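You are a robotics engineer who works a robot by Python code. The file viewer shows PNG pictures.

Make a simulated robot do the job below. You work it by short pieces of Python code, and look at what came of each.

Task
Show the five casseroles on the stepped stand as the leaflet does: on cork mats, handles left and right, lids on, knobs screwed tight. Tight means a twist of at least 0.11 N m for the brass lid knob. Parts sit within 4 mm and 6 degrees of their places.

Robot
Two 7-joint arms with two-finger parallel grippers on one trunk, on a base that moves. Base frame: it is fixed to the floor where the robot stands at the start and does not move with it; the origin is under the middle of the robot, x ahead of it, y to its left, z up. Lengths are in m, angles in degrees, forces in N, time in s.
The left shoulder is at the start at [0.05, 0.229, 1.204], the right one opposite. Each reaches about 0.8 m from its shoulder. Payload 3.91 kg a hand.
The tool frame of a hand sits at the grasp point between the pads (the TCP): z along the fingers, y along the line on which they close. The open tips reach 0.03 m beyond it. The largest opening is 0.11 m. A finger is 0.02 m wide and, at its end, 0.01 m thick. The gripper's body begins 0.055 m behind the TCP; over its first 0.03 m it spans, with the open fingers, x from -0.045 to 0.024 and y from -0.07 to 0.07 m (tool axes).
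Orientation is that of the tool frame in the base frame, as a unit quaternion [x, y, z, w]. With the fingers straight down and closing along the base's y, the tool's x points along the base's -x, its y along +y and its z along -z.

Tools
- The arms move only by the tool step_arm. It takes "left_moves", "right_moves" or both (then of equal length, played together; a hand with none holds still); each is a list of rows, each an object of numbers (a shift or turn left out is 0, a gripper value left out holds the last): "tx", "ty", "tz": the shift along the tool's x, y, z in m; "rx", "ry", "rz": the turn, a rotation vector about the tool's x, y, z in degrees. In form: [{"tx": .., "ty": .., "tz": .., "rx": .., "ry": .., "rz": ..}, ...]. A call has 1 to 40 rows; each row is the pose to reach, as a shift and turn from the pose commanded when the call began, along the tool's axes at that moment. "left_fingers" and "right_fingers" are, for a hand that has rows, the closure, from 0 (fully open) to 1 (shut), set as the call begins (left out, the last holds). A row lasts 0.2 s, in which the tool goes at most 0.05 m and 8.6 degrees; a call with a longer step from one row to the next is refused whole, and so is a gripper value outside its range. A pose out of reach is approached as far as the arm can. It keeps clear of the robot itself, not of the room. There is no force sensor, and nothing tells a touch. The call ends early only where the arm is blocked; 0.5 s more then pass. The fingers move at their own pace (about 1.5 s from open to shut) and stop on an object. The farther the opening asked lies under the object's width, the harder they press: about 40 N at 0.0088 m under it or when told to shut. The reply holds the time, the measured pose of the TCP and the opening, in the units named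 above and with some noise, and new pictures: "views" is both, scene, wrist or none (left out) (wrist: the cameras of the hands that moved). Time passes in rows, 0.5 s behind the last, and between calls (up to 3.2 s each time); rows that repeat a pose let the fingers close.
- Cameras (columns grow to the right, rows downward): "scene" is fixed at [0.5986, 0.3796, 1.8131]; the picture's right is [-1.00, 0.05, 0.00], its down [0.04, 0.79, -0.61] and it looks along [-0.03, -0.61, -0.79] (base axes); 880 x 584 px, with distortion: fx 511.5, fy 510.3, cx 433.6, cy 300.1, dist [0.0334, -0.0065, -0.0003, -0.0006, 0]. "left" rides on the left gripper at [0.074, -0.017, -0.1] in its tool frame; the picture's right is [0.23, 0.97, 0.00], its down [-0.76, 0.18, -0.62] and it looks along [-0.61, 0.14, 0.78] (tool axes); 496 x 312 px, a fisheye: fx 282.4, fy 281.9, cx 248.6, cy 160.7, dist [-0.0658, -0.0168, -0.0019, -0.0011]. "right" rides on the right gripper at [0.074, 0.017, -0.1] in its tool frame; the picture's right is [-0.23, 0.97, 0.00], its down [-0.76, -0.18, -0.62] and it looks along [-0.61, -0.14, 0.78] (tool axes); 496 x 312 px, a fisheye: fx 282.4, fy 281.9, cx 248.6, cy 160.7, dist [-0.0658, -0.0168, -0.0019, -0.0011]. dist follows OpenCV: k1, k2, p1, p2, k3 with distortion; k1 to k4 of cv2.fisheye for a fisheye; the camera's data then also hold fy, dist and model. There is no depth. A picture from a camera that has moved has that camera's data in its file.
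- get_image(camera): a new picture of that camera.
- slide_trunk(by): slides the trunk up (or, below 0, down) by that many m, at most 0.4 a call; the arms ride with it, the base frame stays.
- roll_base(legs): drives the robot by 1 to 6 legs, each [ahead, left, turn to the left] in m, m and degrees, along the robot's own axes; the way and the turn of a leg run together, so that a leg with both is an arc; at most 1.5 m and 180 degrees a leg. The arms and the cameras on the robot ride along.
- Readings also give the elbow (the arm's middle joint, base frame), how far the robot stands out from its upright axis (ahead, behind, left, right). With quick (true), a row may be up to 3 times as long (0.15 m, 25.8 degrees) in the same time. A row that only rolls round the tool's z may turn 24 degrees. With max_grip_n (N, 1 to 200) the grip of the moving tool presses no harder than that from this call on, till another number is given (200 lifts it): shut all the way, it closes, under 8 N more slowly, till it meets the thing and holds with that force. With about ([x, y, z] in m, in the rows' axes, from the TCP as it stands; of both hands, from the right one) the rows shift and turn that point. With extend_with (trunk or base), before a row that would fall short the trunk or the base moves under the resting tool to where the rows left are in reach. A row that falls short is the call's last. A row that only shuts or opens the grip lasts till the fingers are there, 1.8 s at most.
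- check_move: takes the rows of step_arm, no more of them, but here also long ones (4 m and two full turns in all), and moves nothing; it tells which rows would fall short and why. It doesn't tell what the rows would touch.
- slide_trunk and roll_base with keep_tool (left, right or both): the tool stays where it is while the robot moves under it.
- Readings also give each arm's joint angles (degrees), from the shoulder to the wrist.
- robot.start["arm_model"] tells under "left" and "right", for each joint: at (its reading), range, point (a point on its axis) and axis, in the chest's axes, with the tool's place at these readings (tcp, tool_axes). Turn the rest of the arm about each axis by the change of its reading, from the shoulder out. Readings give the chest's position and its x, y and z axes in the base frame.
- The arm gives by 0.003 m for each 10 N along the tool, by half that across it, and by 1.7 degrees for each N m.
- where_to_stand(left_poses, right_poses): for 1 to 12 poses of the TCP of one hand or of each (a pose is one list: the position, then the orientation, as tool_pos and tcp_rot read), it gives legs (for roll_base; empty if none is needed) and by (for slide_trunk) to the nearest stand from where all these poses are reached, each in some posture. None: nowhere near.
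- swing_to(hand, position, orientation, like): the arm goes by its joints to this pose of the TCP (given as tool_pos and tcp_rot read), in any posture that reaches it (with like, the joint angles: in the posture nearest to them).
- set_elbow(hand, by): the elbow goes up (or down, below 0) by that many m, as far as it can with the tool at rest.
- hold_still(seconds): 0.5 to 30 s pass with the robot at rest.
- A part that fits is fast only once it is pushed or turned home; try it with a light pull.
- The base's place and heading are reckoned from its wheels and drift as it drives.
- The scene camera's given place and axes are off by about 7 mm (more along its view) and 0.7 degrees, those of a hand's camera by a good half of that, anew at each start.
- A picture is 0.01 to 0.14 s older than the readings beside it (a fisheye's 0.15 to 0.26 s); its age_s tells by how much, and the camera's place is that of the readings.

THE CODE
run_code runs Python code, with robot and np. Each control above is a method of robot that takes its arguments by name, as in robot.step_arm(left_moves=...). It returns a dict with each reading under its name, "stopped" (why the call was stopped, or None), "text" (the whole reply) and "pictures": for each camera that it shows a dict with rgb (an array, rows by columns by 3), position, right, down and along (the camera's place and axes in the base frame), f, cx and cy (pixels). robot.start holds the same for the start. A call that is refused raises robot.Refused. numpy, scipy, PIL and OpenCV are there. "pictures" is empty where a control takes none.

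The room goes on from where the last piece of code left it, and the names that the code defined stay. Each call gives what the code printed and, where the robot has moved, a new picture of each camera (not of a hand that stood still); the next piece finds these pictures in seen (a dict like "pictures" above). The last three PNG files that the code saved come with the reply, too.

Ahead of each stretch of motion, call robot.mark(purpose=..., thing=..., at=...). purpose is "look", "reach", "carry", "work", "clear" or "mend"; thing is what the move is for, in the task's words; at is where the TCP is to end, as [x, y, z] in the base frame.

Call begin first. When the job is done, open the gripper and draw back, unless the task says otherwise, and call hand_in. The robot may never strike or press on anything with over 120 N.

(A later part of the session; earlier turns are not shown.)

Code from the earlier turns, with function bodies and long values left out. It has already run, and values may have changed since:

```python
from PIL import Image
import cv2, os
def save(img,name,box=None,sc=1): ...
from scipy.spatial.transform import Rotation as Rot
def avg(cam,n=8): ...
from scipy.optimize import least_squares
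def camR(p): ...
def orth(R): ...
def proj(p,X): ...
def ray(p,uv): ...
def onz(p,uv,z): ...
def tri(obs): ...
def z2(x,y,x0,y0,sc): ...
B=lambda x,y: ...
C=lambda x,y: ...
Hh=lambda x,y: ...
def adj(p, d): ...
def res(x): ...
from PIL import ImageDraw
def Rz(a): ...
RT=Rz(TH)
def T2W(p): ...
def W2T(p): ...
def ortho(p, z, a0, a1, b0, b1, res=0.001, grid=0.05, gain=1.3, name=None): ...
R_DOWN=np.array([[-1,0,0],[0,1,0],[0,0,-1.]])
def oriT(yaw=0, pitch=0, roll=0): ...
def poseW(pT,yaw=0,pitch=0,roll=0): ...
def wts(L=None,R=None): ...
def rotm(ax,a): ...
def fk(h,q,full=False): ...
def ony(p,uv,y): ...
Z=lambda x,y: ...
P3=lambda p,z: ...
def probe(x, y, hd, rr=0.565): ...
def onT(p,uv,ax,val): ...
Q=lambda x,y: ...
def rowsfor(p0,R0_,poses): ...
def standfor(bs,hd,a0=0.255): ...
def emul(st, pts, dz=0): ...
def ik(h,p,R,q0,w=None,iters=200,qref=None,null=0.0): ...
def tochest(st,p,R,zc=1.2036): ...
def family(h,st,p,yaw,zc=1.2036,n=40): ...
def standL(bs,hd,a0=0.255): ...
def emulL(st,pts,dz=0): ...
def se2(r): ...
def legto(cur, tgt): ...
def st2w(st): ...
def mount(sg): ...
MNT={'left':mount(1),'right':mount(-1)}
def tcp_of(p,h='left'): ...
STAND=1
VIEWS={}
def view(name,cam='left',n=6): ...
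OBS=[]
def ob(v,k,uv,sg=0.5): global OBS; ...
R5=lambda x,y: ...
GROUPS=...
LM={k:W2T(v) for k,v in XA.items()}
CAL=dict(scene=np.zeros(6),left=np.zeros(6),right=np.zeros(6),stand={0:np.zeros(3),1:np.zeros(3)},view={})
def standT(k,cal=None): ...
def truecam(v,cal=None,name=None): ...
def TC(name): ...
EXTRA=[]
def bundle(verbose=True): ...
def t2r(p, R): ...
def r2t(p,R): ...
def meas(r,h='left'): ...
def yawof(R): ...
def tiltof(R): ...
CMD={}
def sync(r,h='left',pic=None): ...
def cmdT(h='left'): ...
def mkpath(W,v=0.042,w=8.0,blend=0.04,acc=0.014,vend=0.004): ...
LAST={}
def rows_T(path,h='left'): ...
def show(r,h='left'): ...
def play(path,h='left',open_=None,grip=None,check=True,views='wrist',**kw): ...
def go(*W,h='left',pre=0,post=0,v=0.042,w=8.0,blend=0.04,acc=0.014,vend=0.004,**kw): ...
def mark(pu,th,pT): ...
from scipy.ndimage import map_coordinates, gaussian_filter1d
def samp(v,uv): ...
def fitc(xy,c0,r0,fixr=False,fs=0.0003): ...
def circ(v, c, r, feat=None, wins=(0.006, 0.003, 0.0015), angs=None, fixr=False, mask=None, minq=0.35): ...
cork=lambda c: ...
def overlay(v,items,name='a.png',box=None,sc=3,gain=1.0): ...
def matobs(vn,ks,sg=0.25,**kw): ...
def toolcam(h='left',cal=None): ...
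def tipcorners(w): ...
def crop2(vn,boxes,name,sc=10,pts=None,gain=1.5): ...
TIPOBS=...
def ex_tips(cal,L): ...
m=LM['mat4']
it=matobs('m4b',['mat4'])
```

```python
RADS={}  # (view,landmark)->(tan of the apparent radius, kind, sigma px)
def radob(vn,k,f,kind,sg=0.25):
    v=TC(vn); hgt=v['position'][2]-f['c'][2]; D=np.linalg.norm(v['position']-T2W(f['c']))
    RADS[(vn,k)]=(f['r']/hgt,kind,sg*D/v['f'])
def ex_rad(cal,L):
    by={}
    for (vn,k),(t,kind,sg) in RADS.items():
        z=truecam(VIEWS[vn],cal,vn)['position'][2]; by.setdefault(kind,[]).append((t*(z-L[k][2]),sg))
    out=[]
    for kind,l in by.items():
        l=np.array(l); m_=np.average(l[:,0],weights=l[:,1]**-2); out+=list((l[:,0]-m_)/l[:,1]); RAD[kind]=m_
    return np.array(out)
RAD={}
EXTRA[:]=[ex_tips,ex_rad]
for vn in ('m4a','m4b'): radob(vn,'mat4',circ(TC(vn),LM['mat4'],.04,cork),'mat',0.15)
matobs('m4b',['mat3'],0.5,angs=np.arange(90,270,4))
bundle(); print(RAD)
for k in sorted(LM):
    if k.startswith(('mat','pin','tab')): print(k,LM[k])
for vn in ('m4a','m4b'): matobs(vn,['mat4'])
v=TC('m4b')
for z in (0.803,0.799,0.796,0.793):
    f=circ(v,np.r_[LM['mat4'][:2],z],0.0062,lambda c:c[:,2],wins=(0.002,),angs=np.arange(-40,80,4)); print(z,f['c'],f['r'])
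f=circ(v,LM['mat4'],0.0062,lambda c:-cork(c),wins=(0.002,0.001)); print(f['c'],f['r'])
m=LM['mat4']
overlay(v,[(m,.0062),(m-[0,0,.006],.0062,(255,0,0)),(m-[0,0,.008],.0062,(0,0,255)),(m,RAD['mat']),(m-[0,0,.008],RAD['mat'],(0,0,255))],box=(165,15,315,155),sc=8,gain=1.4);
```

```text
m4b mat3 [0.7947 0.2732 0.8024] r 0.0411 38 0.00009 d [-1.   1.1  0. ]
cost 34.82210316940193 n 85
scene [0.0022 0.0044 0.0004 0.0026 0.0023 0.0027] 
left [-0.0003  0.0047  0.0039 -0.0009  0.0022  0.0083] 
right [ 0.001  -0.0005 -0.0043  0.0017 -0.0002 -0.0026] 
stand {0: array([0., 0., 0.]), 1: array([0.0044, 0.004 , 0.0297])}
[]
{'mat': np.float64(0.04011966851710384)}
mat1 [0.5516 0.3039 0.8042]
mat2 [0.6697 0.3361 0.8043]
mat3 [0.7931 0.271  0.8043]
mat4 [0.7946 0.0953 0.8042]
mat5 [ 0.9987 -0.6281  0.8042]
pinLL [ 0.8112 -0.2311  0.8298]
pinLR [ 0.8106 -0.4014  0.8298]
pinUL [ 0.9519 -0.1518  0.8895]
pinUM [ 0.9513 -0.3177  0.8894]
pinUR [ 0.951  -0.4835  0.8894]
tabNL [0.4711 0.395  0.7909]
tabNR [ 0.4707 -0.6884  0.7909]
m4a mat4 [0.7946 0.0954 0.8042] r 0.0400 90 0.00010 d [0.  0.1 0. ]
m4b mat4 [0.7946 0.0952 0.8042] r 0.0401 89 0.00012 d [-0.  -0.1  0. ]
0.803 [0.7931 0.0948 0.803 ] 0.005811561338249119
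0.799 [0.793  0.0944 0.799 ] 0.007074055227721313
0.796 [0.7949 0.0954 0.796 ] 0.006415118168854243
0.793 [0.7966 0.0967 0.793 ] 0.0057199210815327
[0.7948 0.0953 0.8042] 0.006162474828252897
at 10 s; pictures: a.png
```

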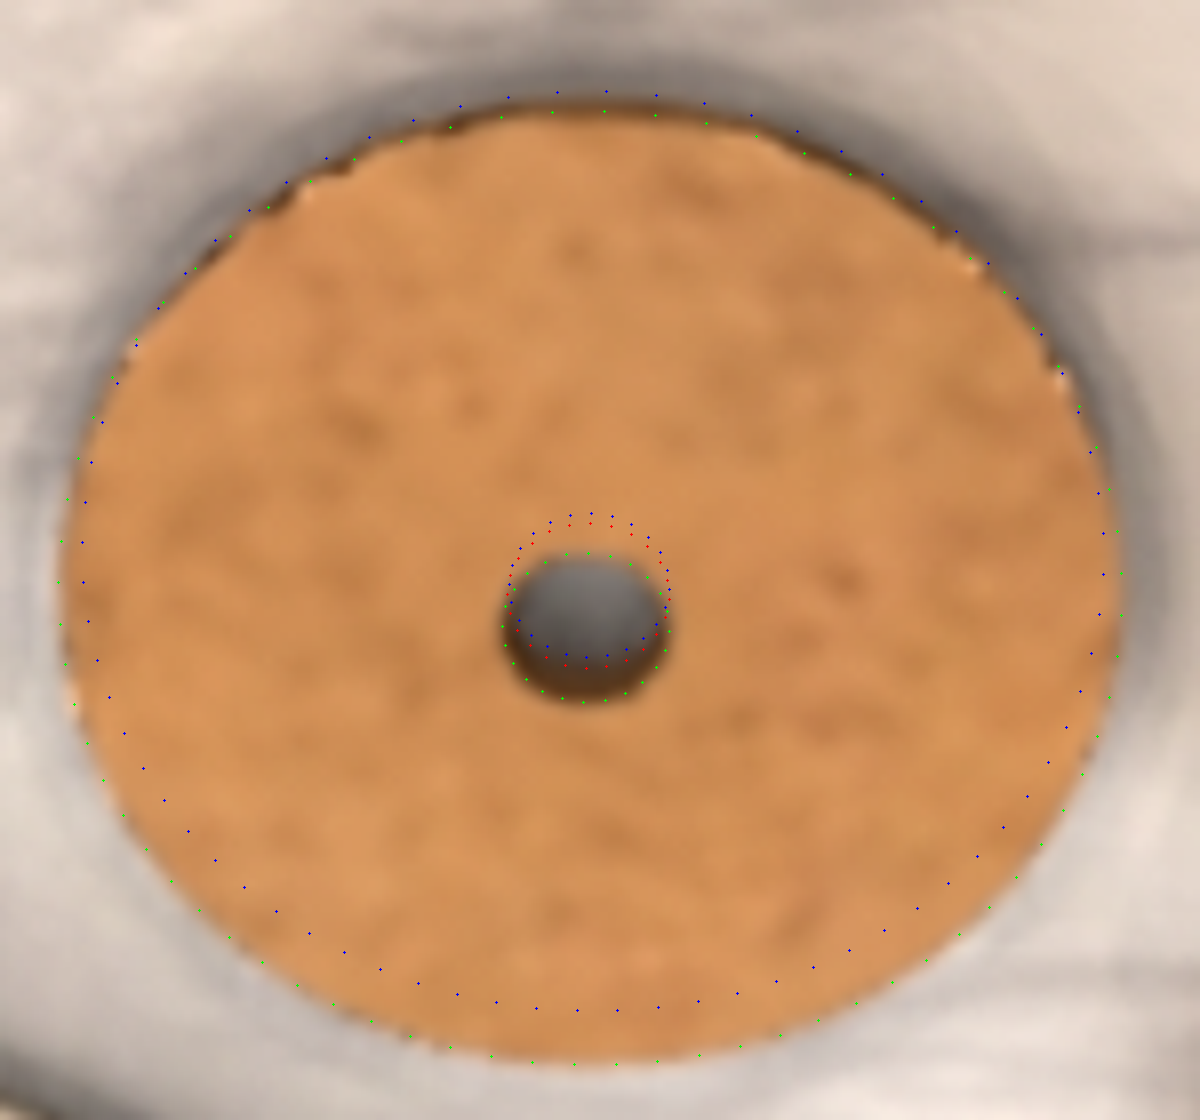

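```python
def nudge(al=0.5,h='left',r=None):
    r=r or LAST['r']; p,R=meas(r,h); CMD[h]=(CMD[h][0]+al*(p-CMD[h][0]),CMD[h][1])
    dy=(yawof(R)-yawof(CMD[h][1])+180)%360-180
    CMD[h]=(CMD[h][0],Rz(np.radians(0.3*al*dy))@CMD[h][1])
def fingers(open_,grip=None,h='left',n=1):
    return play(np.array([cmdT(h)]*n),h,open_=open_,grip=grip,check=False)
nudge(0.9)
m=LM['mat4']
r=go([m[0],m[1],.829,20])
v=view('m4c')
r=fingers(0,15)
v=view('m4d')
overlay(TC('m4d'),[(m,.04)]);
```

```text
t 11.5 stop None | meas [0.7922 0.0944 0.8306] yaw 20.03 tilt [-0.04  0.11] | cmd [ 0.7946  0.0953  0.829  20.    ] | d(mm) [-2.4 -0.9  1.6] | w 0.1 
   q [82.3, 100.6, -119.0, 91.6, 90.5, -53.6, 43.2] elbow [0.5642 0.1689 1.1981] chest z 1.2021
t 14.0 stop None | meas [0.7923 0.0943 0.8306] yaw 20.03 tilt [-0.11 -0.04] | cmd [ 0.7946  0.0953  0.829  20.    ] | d(mm) [-2.4 -1.   1.6] | w 0.0735 
   q [82.4, 100.6, -119.0, 91.6, 90.5, -53.6, 43.1] elbow [0.5642 0.1689 1.1981] chest z 1.2021
at 14 s; pictures: scene, left, a.png
```

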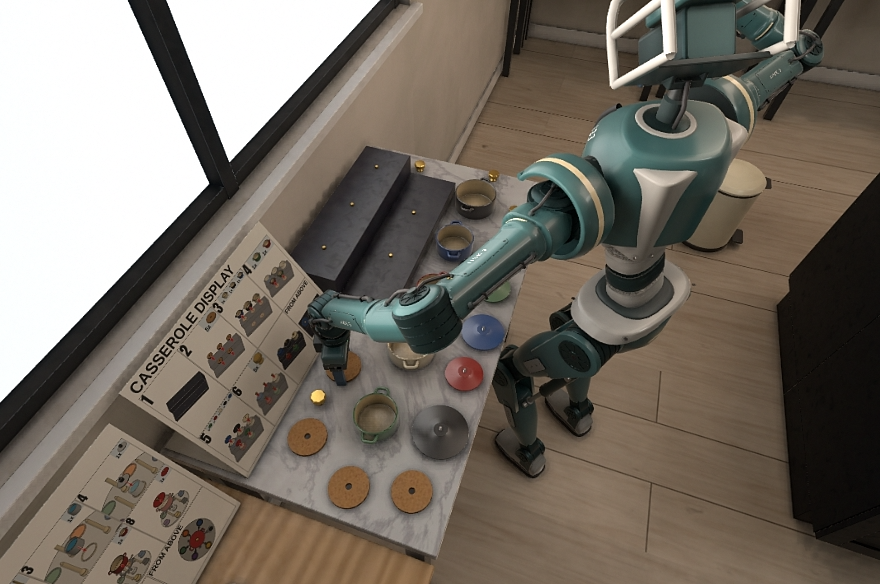

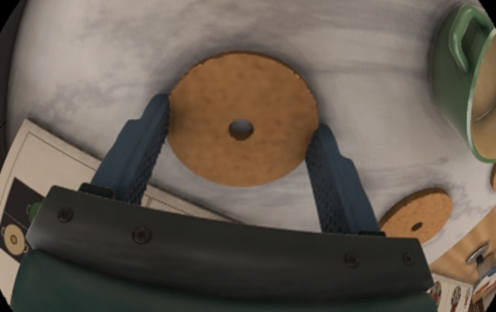

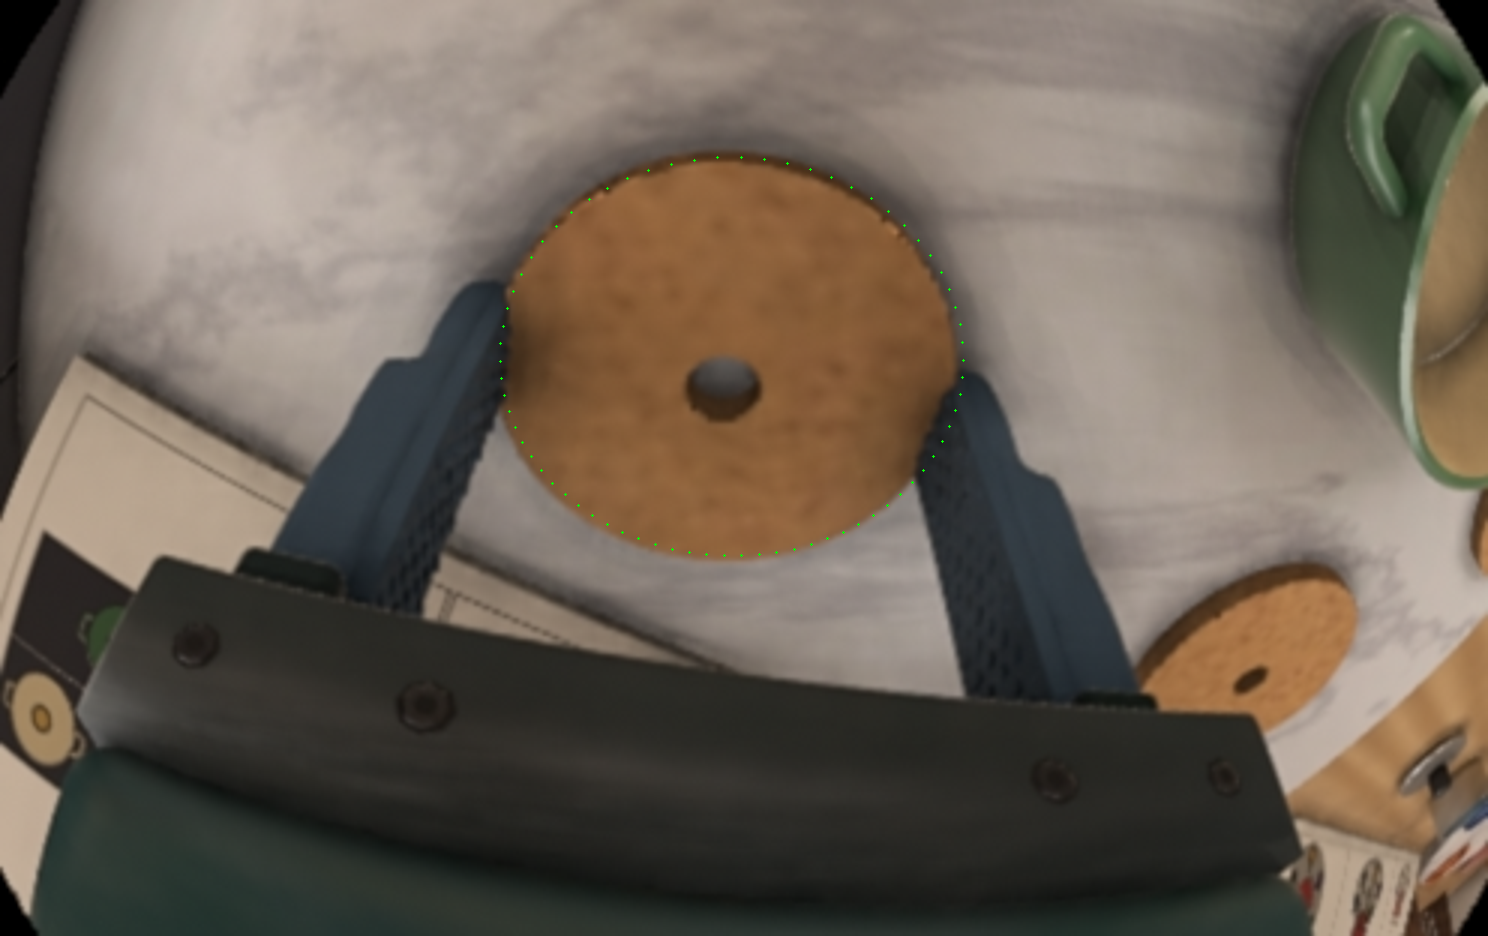

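```python
def handview(v,h='left'):
    # the camera in a level 'table-like' frame that rides with the tool: origin TCP, z up, a = -tool x, b = tool y
    q=dict(v); tc=toolcam(h); M=RT@R_DOWN
    q['position']=M@tc['position']
    for k in ('right','down','along'): q[k]=M@tc[k]
    return q
def circR(v,c,R,feat,**kw):
    # circle of known radius: solves the height too
    c=np.array(c,float)
    for i in range(3):
        f=circ(v,c,R,feat,**kw); cam=W2T(v['position']); c=cam+(f['c']-cam)*R/f['r']; kw['wins']=(0.0015,)
    f['c']=c; return f
nofing=[a for a in range(0,360,4) if abs(abs(a-180)-90)>22]
for vn in ('m4b','m4c','m4d'):
    hv=handview(VIEWS[vn]); f=circR(hv,[0,0,-.026 if vn!='m4b' else -.056],.04,cork,angs=nofing); print(vn,f['c'],f['n'],f['rms'])
    p,R=r2t(*tcp_of(VIEWS[vn])); print('  tcp',p,'mat',p+R@R_DOWN@f['c'])
```

```text
m4b [-0.0049 -0.0036 -0.0562] 64 7.279035085340155e-05
  tcp [0.7972 0.0992 0.8617] mat [0.7937 0.0943 0.8055]
m4c [ 0.0005 -0.0007 -0.0253] 62 0.00013169287443592914
  tcp [0.7952 0.094  0.8303] mat [0.7959 0.0936 0.805 ]
m4d [ 0.     -0.0001 -0.025 ] 58 0.00016360871600560462
  tcp [0.7952 0.094  0.8304] mat [0.7953 0.0939 0.8054]
at 14 s; pictures: none, as the robot has not moved
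```

```python
def view(name,cam='left',n=2,usecmd=True):
    v=avg(cam,n); v['cam']=cam; v['stand']=STAND; v['read']=tcp_of(v,cam) if cam!='scene' else None
    if cam!='scene' and usecmd:
        p,R=CMD[cam]; t,Rm=MNT[cam]; v['position']=p+R@t; v['right'],v['down'],v['along']=(R@Rm).T; v['cmd']=True
    VIEWS[name]=v; return v
def fakeview(pT,yaw,h='left'):
    v=dict(VIEWS['L0']); p,R=t2r(pT,oriT(yaw)); t,Rm=MNT[h]; v['position']=p+R@t; v['right'],v['down'],v['along']=(R@Rm).T; v['stand']=STAND; v['cam']=h
    return truecam(v)
for vn in ('m4c','m4d'):
    v=VIEWS[vn]; p,R=CMD['left']; t,Rm=MNT['left']; v['position']=p+R@t; v['right'],v['down'],v['along']=(R@Rm).T; v['cmd']=True
import inspect
def bundle(verbose=True,fixLM=()):
    lms=sorted({o[1] for o in OBS}); vs=sorted({o[0] for o in OBS if VIEWS[o[0]]['cam']!='scene'}); sts=sorted(k for k in CAL['stand'] if k>0)
    x0=np.r_[CAL['scene'],CAL['left'],CAL['right'],np.ravel([CAL['stand'][k] for k in sts]),np.ravel([CAL['view'].get(v,np.zeros(6)) for v in vs]),np.ravel([LM[k] for k in lms])]
    n1=18+3*len(sts); n2=n1+6*len(vs)
    sg=np.r_[[.005]*3,[.008]*3,([.003]*3+[.005]*3)*2,[.03,.03,.05]*len(sts),np.ravel([[.0003]*3+[.001]*3 if VIEWS[v].get('cmd') else [.0014]*3+[.0015]*3 for v in vs])]
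    byv={}
    for o in OBS: byv.setdefault(o[0],[]).append(o)
    arr={v:([o[1] for o in os_],np.array([o[2] for o in os_]),np.array([o[3] for o in os_])[:,None]) for v,os_ in byv.items()}
    def un(x):
        cal=dict(scene=x[:6],left=x[6:12],right=x[12:18],stand={0:np.zeros(3),**{k:x[18+3*i:21+3*i] for i,k in enumerate(sts)}},view={v:x[n1+6*i:n1+6*i+6] for i,v in enumerate(vs)})
        return cal,dict(zip(lms,x[n2:].reshape(-1,3)))
    cache={}
    def f(x,det=False):
        cal,L=un(x); r=[x[:n2]/sg]; D=[]
        for v,(ks,uv,s_) in arr.items():
            X=np.array([L[k] for k in ks]); V=VIEWS[v]
            key=np.r_[cal[V['cam']],cal['stand'][V['stand']],cal['view'].get(v,0),X.ravel()].tobytes()
            if (v,key) in cache: e=cache[(v,key)]
            else:
                e=proj(truecam(V,cal,v),T2W(X))-uv
                if len(cache)>5000: cache.clear()
                cache[(v,key)]=e
            r.append((e/s_).ravel())
            if det: D+=[(v,k,np.round(ee,1)) for k,ee,ss in zip(ks,e,s_) if np.hypot(*ee)>2.5*ss[0]]
        for g in GROUPS:
            z=np.array([L[k][2] for k in g if k in L])
            if len(z): r.append((z-z.mean())/.0003)
        r.append(((x[n2:]-x0[n2:])/.1))
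        for ex in EXTRA: r.append(np.atleast_1d(ex(cal,L)))
        return D if det else np.concatenate(r)
    o=least_squares(f,x0,loss='soft_l1',f_scale=2.0,x_scale=0.001,max_nfev=15,ftol=1e-4)
    cal,L=un(o.x); CAL.update(cal); LM.update(L)
    if verbose:
        print('cost %.1f'%o.cost,'n',len(OBS),'left',CAL['left'],'stand',CAL['stand'][STAND],f(o.x,True))
matobs('m4c',['mat4']); radob('m4c','mat4',circ(TC('m4c'),LM['mat4'],.04,cork,angs=nofing),'mat',0.15)
bundle(); print(LM['mat4'],LM['pinUM'])
P1=[.872,-.30,.955]
fv=fakeview(P1,0); print({k:np.round(proj(fv,T2W(LM[k]))[0]) for k in LM if k.startswith(('pin','up'))})
mark('carry','cork mat',[LM['pinUM'][0],LM['pinUM'][1],.918])
c=cmdT()
r=go([c[0],c[1],.93,20],[.80,-.10,.98,10],P1+[0],blend=0.06)
v=view('um1')
overlay(TC('um1'),[(LM[k],.005) for k in ('pinUL','pinUM','pinUR')]);
```

```text
m4c mat4 [0.7951 0.0948 0.8042] r 0.0398 85 0.00015 d [ 0.4 -0.5  0. ]
cost 28.6 n 86 left [-0.0002  0.0047  0.0039 -0.001   0.002   0.0087] stand [0.0044 0.0045 0.0294] []
[0.7953 0.0954 0.8035] [ 0.9513 -0.3173  0.8897]
{'pinLL': array([343.,  20.]), 'pinLR': array([136., -18.]), 'pinUL': array([378., 208.]), 'pinUM': array([200., 182.]), 'pinUR': array([ 35., 148.]), 'upNL': array([462., 163.]), 'upNR': array([-13.,  79.]), 'upFR': array([ 10., 179.])}
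t 17.5 stop None | meas [ 0.8687 -0.2992  0.9566] yaw 0.14 tilt [-0.02  0.11] | cmd [ 0.872 -0.3    0.955  0.   ] | d(mm) [-3.3  0.8  1.6] | w 0.0735 
   q [87.1, 50.1, -96.3, 83.8, 89.0, -81.4, 66.8] elbow [ 0.7346 -0.0388  1.1903] chest z 1.2049
at 18 s; pictures: scene, left, a.png
```

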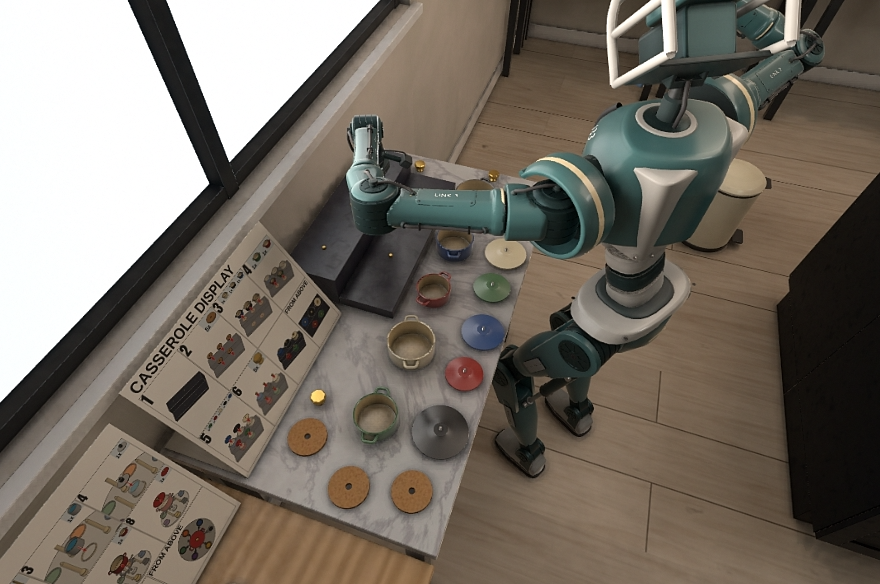

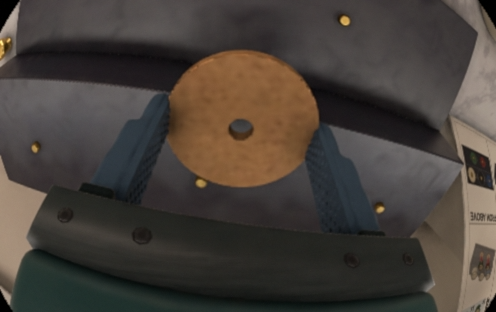

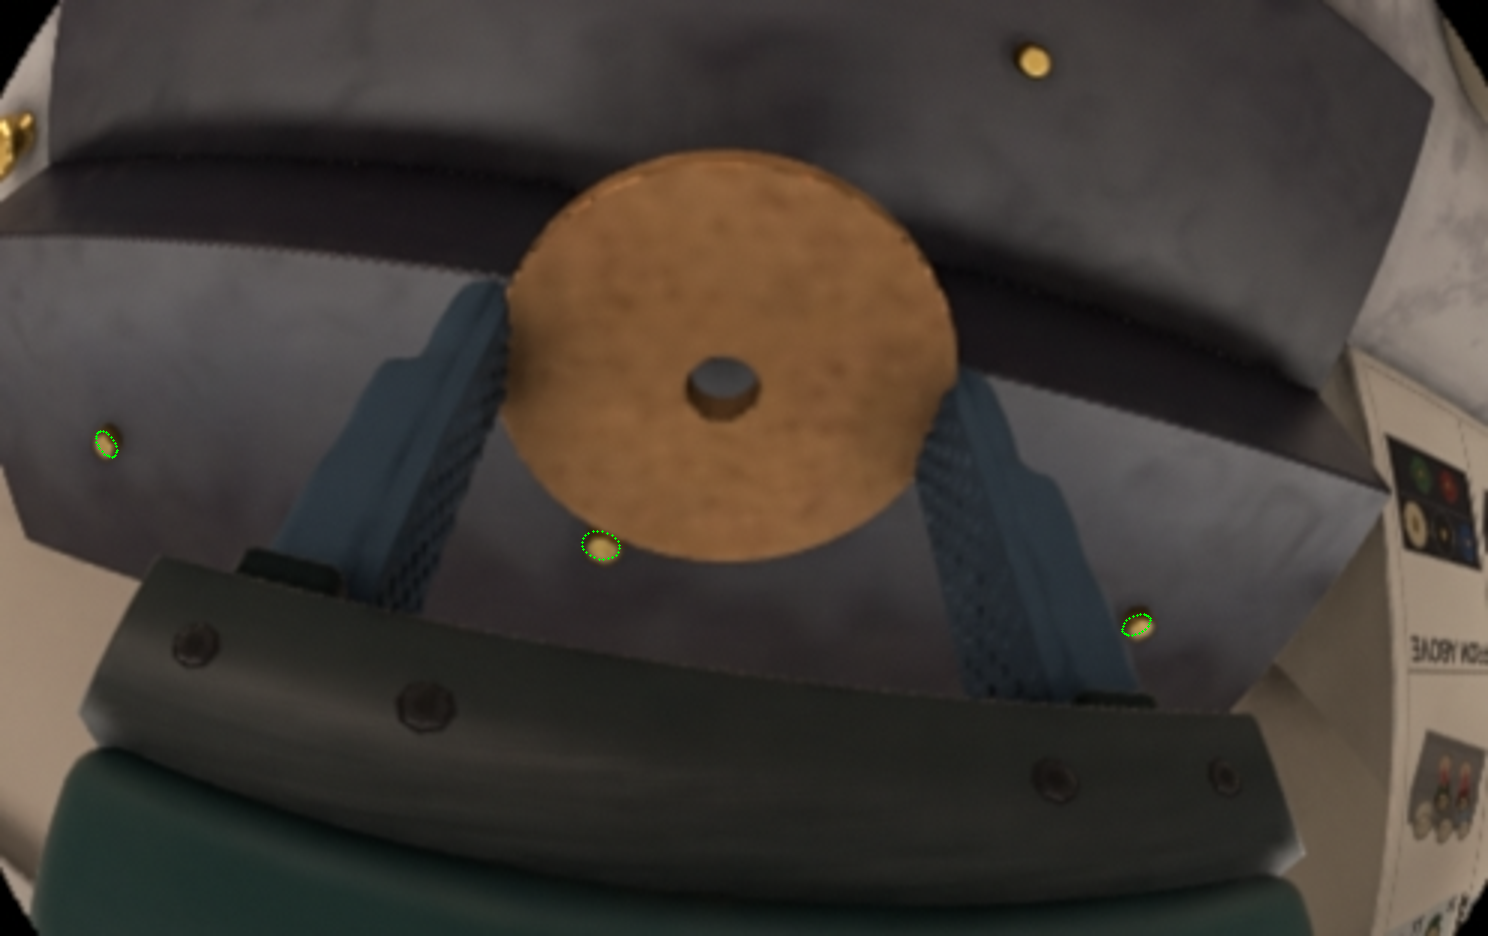

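```python
def blob(vn,uv,rad=7,feat=lambda im:(im[...,0]+im[...,1])/2-0.5*im[...,2],th=0.6):
    im=VIEWS[vn]['f32']; x,y=int(round(uv[0])),int(round(uv[1])); sub=feat(im[y-rad:y+rad+1,x-rad:x+rad+1]).astype(np.float32)
    sub=cv2.resize(sub,None,fx=8,fy=8,interpolation=cv2.INTER_CUBIC); lo=np.percentile(sub,20)
    k=np.zeros_like(sub); n=sub.shape[0]; k[n//2-24:n//2+24,n//2-24:n//2+24]=1; iy,ix=np.unravel_index(np.argmax(sub*k),sub.shape); hi=sub[iy,ix]
    _,lab=cv2.connectedComponents((sub>lo+th*(hi-lo)).astype(np.uint8)); yy,xx=np.nonzero(lab==lab[iy,ix])
    return np.array([(xx.mean()+.5)/8-.5+x-rad,(yy.mean()+.5)/8-.5+y-rad])
def pinobs(vn,ks,sg=0.4,**kw):
    for k in ks:
        u0=proj(TC(vn),T2W(LM[k]))[0]; u=blob(vn,u0,**kw); print(vn,k,u,u-u0); ob(vn,k,u,sg)
pinobs('um1',['pinUL','pinUR','pinLL']); ob('um1','pinUM',Hh(603,549),0.5)
ob('um1','upNL',Hh(1390,492),0.7); ob('um1','standNL',Hh(1434,101),0.7)
pinobs('S0',['pinUL','pinUM','pinUR','pinLL','pinLR'],0.4,rad=5,th=0.4)
pinobs('L1',['pinUL','pinUR','pinLL'],0.4,rad=5,th=0.5)
bundle()
for k in sorted(LM):
    if k.startswith(('pin','up','stand','mat4')): print(k,LM[k])
f=circR(handview(VIEWS['um1']),[0,0,-.026],.04,cork,angs=nofing); print(f['c'])
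f=circ(handview(VIEWS['um1']),[0,0,-.0252],.0062,lambda c:-cork(c),wins=(.002,.001)); print(f['c'],f['r'])
v=TC('um1'); a=overlay(v,[(LM['pinLL'],.0045)],None,box=(330,5,360,35),sc=14,gain=1.5); b=overlay(v,[(LM['pinUM'],.0045)],None,box=(185,168,215,198),sc=14,gain=1.5); c_=overlay(v,[(LM['pinUL'],.0045)],None,box=(364,193,394,223),sc=14,gain=1.5)
Image.fromarray(np.hstack([np.array(x) for x in (a,b,c_)])).save('a.png')
```

```text
um1 pinUL [379.9305 209.0111] [1.4454 0.989 ]
um1 pinUR [ 34.2464 148.1671] [-0.9476  0.3594]
um1 pinLL [344.6416  20.3889] [ 1.1755 -0.0661]
S0 pinUL [323.358  246.4474] [ 0.1588 -0.39  ]
S0 pinUM [351.5431 203.2147] [-0.0819 -0.4103]
S0 pinUR [376.1168 165.6664] [-0.0883 -0.3374]
S0 pinLL [390.1806 254.25  ] [ 0.0726 -0.4003]
S0 pinLR [413.2032 211.5338] [-0.1088 -0.3624]
L1 pinUL [446.9436 171.4651] [0.2016 0.1861]
L1 pinUR [320.3438 213.4429] [-0.0712  0.591 ]
L1 pinLL [412.0308 116.3281] [-0.2787  0.1441]
cost 30.4 n 92 left [-0.0003  0.0047  0.0039 -0.0007  0.0026  0.0079] stand [0.0041 0.0044 0.0302] []
mat4 [0.7946 0.0955 0.8038]
pinLL [ 0.8103 -0.2305  0.8312]
pinLR [ 0.8099 -0.4006  0.8312]
pinUL [ 0.9504 -0.1509  0.8917]
pinUM [ 0.9502 -0.3163  0.8917]
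pinUR [ 0.9498 -0.4822  0.8917]
standNL [ 0.7417 -0.0648  0.8232]
standNR [ 0.7399 -0.5653  0.8231]
upFR [ 1.0182 -0.5647  0.8844]
upNL [ 0.8816 -0.0673  0.8844]
upNR [ 0.8811 -0.5657  0.8844]
[-0.0012 -0.0004 -0.0235]
[ 0.0008  0.     -0.0252] 0.0063210287057551655
at 18 s; pictures: a.png
```

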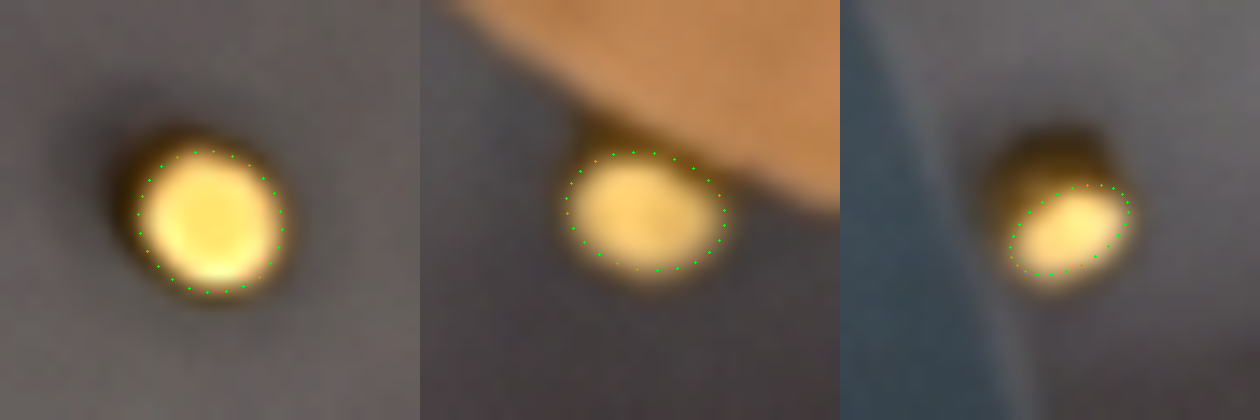

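```python
def tcp_for(target,off,yaw):
    # off: part's place in the hand view frame (a,b); returns TCP xy
    return np.array(target[:2])-(Rz(np.radians(yaw))@np.r_[off[:2],0])[:2]
off=np.array([0.0005,0])
t=tcp_for(LM['pinUM'],off,0)
r=go([t[0],t[1],.95,0],[t[0],t[1],.9255,0],blend=0.025)
v=view('um2'); tv=TC('um2')
overlay(tv,[(LM['pinUM'],.0045),(LM['pinUL'],.0045),(LM['pinUR'],.0045)],'a.png')
overlay(tv,[(LM['pinUM'],.0042)],'b.png',box=(215,105,265,155),sc=14,gain=1.5);
```

```text
t 19.3 stop None | meas [ 0.948  -0.3175  0.9264] yaw -0.17 tilt [-0.27  0.18] | cmd [ 0.9497 -0.3163  0.9255  0.    ] | d(mm) [-1.7 -1.2  0.9] | w 0.0734 
   q [83.7, 36.3, -96.4, 52.3, 92.2, -79.1, 48.6] elbow [ 0.7419 -0.1074  1.1728] chest z 1.2035
at 19 s; pictures: scene, left, a.png, b.png
```

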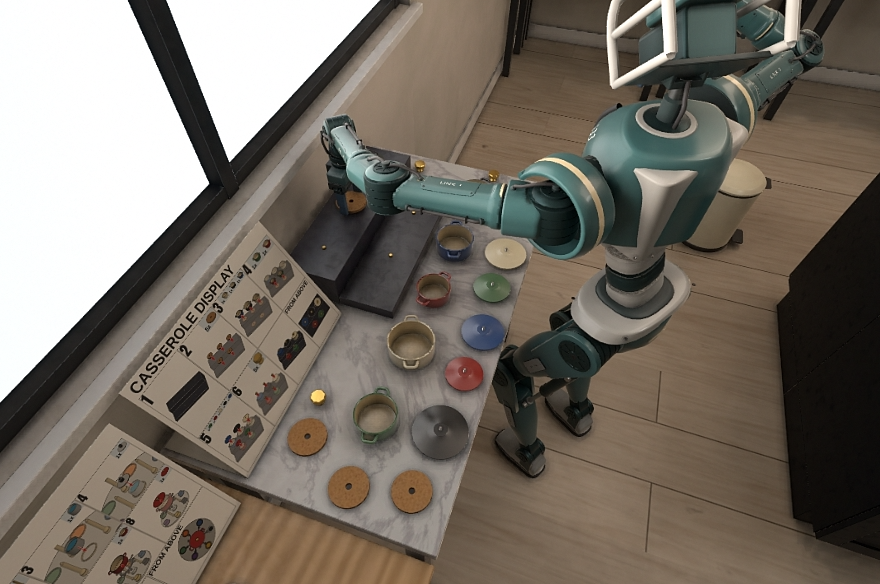

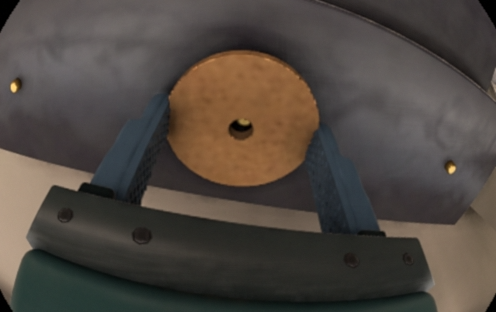

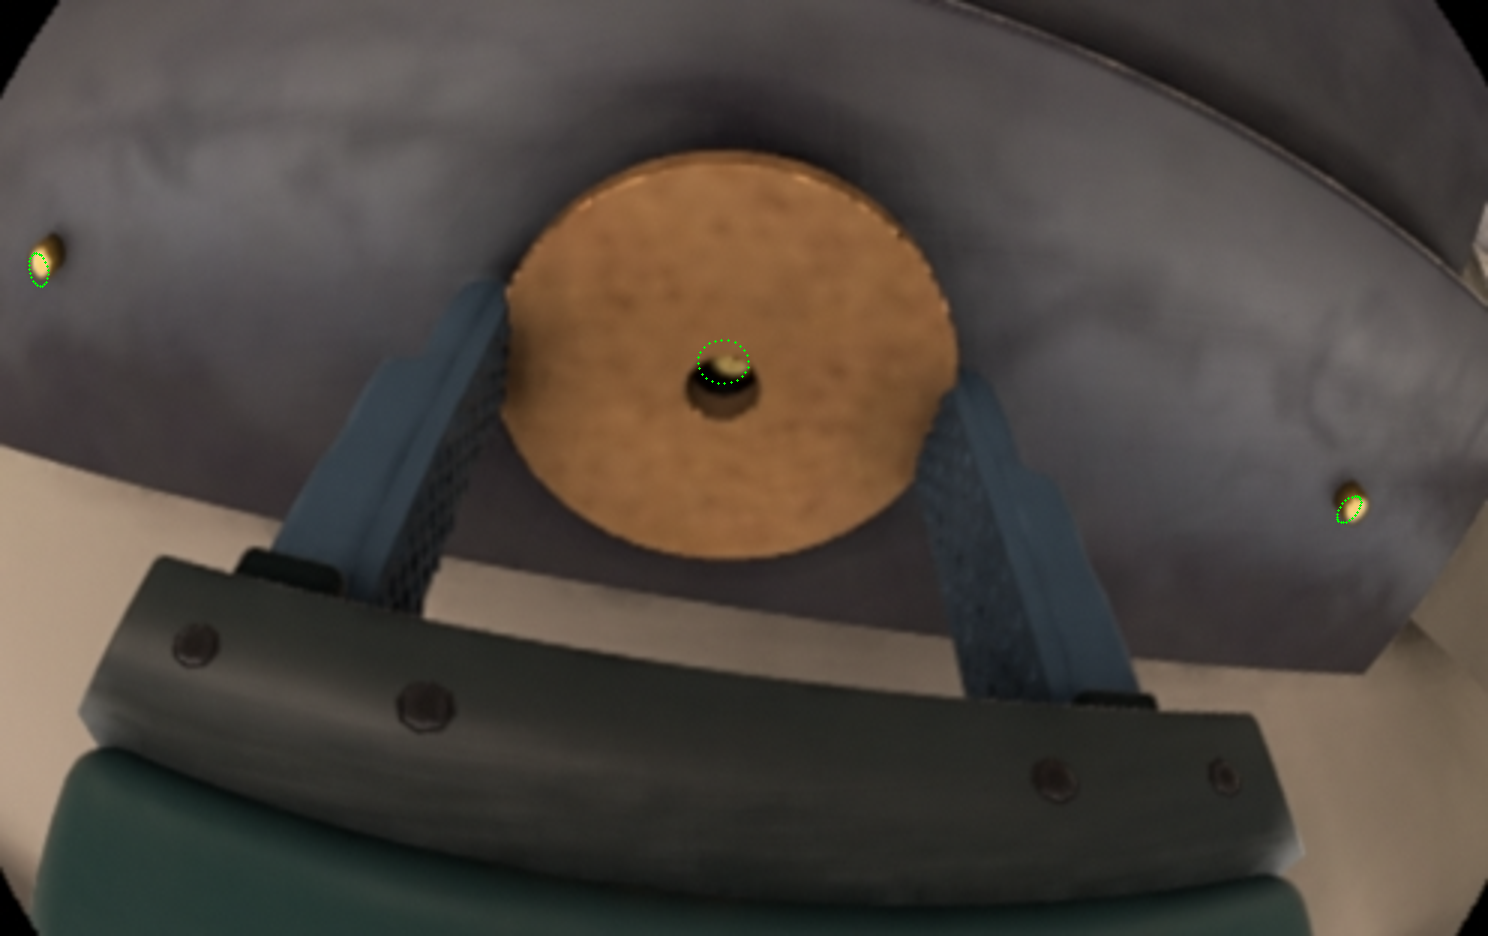

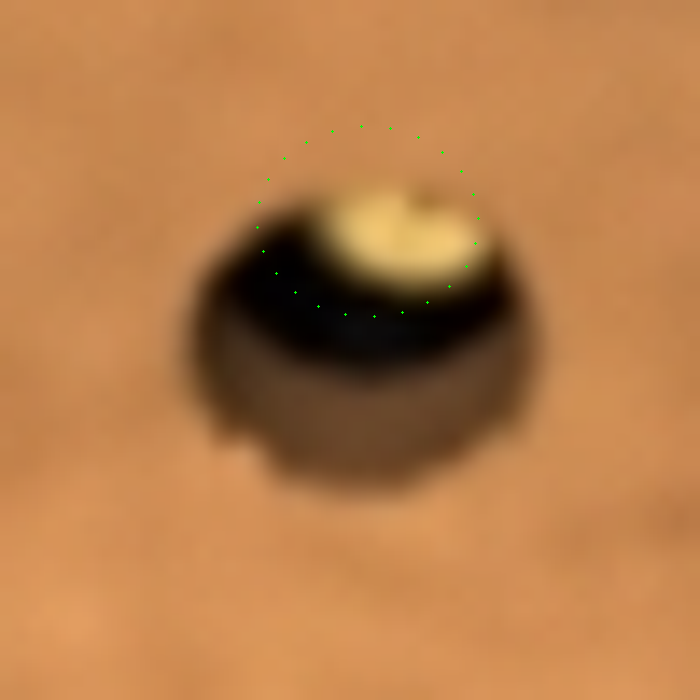

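```python
hv=handview(VIEWS['um2'])
zp=LM['pinUM'][2]-0.9255
uL=blob('um2',Hh(1353,510)); uR=blob('um2',Hh(40,264))
pL=onT(hv,uL,2,zp)[0]; pR=onT(hv,uR,2,zp)[0]; print(pL,pR,(pL+pR)/2,pL-pR)
Z14=lambda x,y:z2(x,y,215,105,14)
arc=onT(hv,[Z14(*p) for p in [(313,215),(330,250),(365,278),(410,291),(455,286),(485,262)]],2,zp); print(arc)
print(fitc(arc[:,:2],[0,0],.0043,True))
print(circ(hv,[0,0,-.0252],.0062,lambda c:-cork(c),wins=(.002,.001),angs=np.r_[np.arange(-110,110,5)])['c'])
print(r2t(*VIEWS['um2']['read']))
```

```text
[-0.0003  0.1676 -0.0338] [-0.0022 -0.1644 -0.0338] [-0.0012  0.0016 -0.0338] [0.0019 0.332  0.    ]
[[ 0.0006 -0.0021 -0.0338]
 [ 0.002  -0.0012 -0.0338]
 [ 0.0029  0.0004 -0.0338]
 [ 0.0031  0.0022 -0.0338]
 [ 0.0025  0.0038 -0.0338]
 [ 0.0012  0.0047 -0.0338]]
(array([-0.0012,  0.0017,  0.0043]), array([-0.0001, -0.    ,  0.    ,  0.0001,  0.    , -0.0004]))
[ 0.0008  0.     -0.0252]
(array([ 0.95  , -0.3175,  0.925 ]), array([[-1.    ,  0.0018, -0.0023],
       [ 0.0018,  1.    ,  0.0019],
       [ 0.0023,  0.0019, -1.    ]]))
at 19 s; pictures: none, as the robot has not moved
```

```python
ob('um2','pinUL',uL,.4); ob('um2','pinUR',uR,.4); ob('um2','pinUM',proj(hv,T2W([-.0012,.0017,zp]))[0],.5)
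c=cmdT(); t=c[:2]+[-.0019,.0016]
r=go([t[0],t[1],.9245,0],[t[0],t[1],.9165,0],blend=0.001,v=0.004,acc=0.003)
v=view('um3'); tv=TC('um3')
overlay(tv,[],'a.png',box=(150,40,340,200),sc=6,gain=1.5);
```

```text
t 20.4 stop None | meas [ 0.9455 -0.316   0.9203] yaw -0.17 tilt [0.11 0.02] | cmd [ 0.9478 -0.3147  0.9165  0.    ] | d(mm) [-2.2 -1.3  3.8] | w 0.0734 
   q [83.0, 36.7, -96.3, 53.3, 91.7, -78.3, 49.2] elbow [ 0.7413 -0.1063  1.1701] chest z 1.2036
at 20 s; pictures: scene, left, a.png
```

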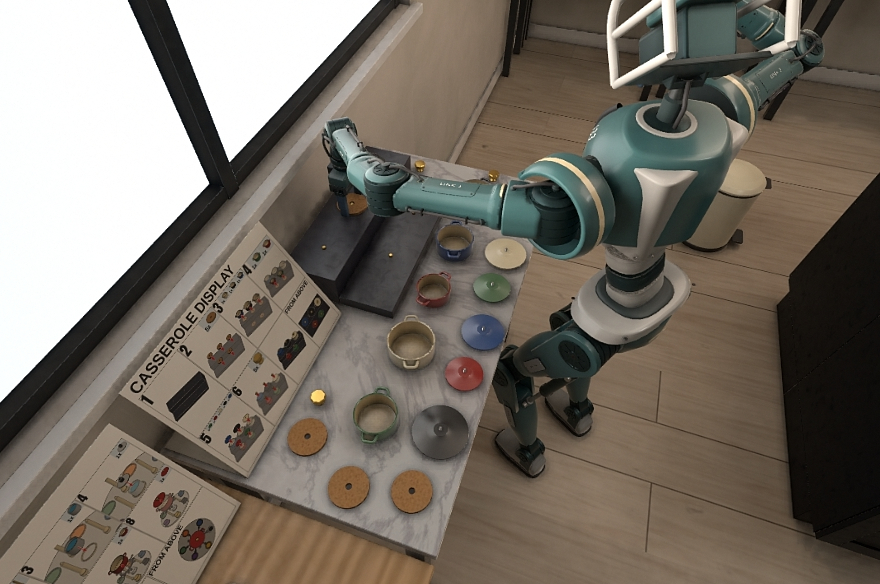

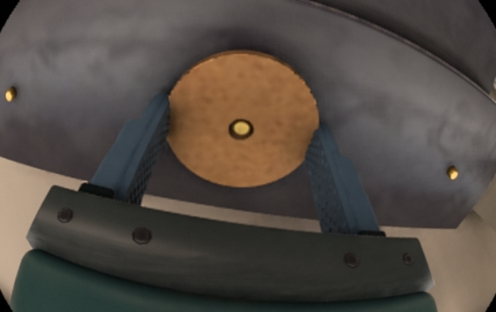

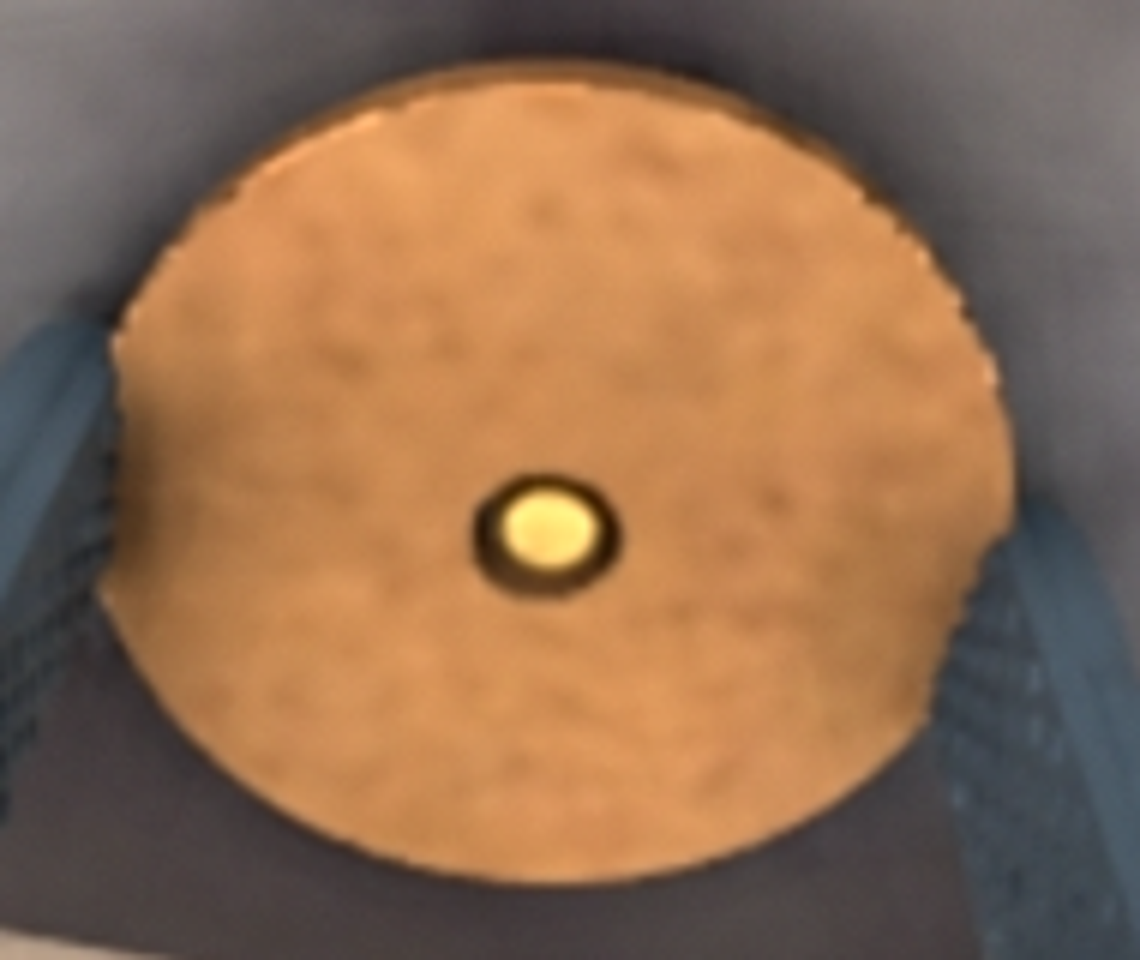

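```python
hv=handview(VIEWS['um3'])
uL=blob('um3',(453,174)); uR=blob('um3',(10,94))
for z in (-.0248,-.026,-.028):
    pL=onT(hv,uL,2,z)[0]; pR=onT(hv,uR,2,z)[0]; print(z,(pL+pR)/2,pL-pR)
mark('clear','cork mat',[.948,-.315,.96])
r=fingers(0.098)
v=view('um4')
print(circ(handview(v),[0,0,-.0252],.0062,lambda c:-cork(c),wins=(.002,.001))['c'],circ(hv,[0,0,-.0252],.0062,lambda c:-cork(c),wins=(.002,.001))['c'])
c=cmdT(); m=LM['mat3']
mark('reach','cork mat',[m[0],m[1],.829])
r=go([c[0],c[1],.97,0],[.80,-.12,.99,5],[.78,.15,.95,20],[m[0],m[1],.93,25],[m[0],m[1],.865,25],blend=0.06)
v=view('m3a'); it=matobs('m3a',['mat3'])
overlay(TC('m3a'),it);
```

```text
-0.0248 [-0.0007  0.0001 -0.0248] [-0.0011  0.3244  0.    ]
-0.026 [ 0.      0.0002 -0.026 ] [-0.0011  0.3276  0.    ]
-0.028 [ 0.0012  0.0004 -0.028 ] [-0.0011  0.333   0.    ]
t 21.3 stop None | meas [ 0.9454 -0.3189  0.919 ] yaw -0.29 tilt [0.22 0.05] | cmd [ 0.9478 -0.3147  0.9165  0.    ] | d(mm) [-2.4 -4.2  2.5] | w 0.0979 
   q [83.0, 36.6, -96.2, 53.4, 91.7, -78.2, 49.3] elbow [ 0.7413 -0.1063  1.1701] chest z 1.2035
[ 0.0008  0.0028 -0.0252] [ 0.0005  0.0001 -0.0252]
t 25.8 stop None | meas [0.7904 0.27   0.8656] yaw 24.87 tilt [ 0.3  -0.11] | cmd [ 0.793   0.2711  0.865  25.    ] | d(mm) [-2.6 -1.   0.6] | w 0.0986 
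   q [96.0, 107.0, -124.7, 62.1, 103.1, -63.6, 10.2] elbow [0.5347 0.1838 1.184 ] chest z 1.2035
m3a mat3 [0.7941 0.2702 0.8038] r 0.0398 83 0.00010 d [ 1.1 -0.9  0. ]
at 26 s; pictures: scene, left, a.png
```

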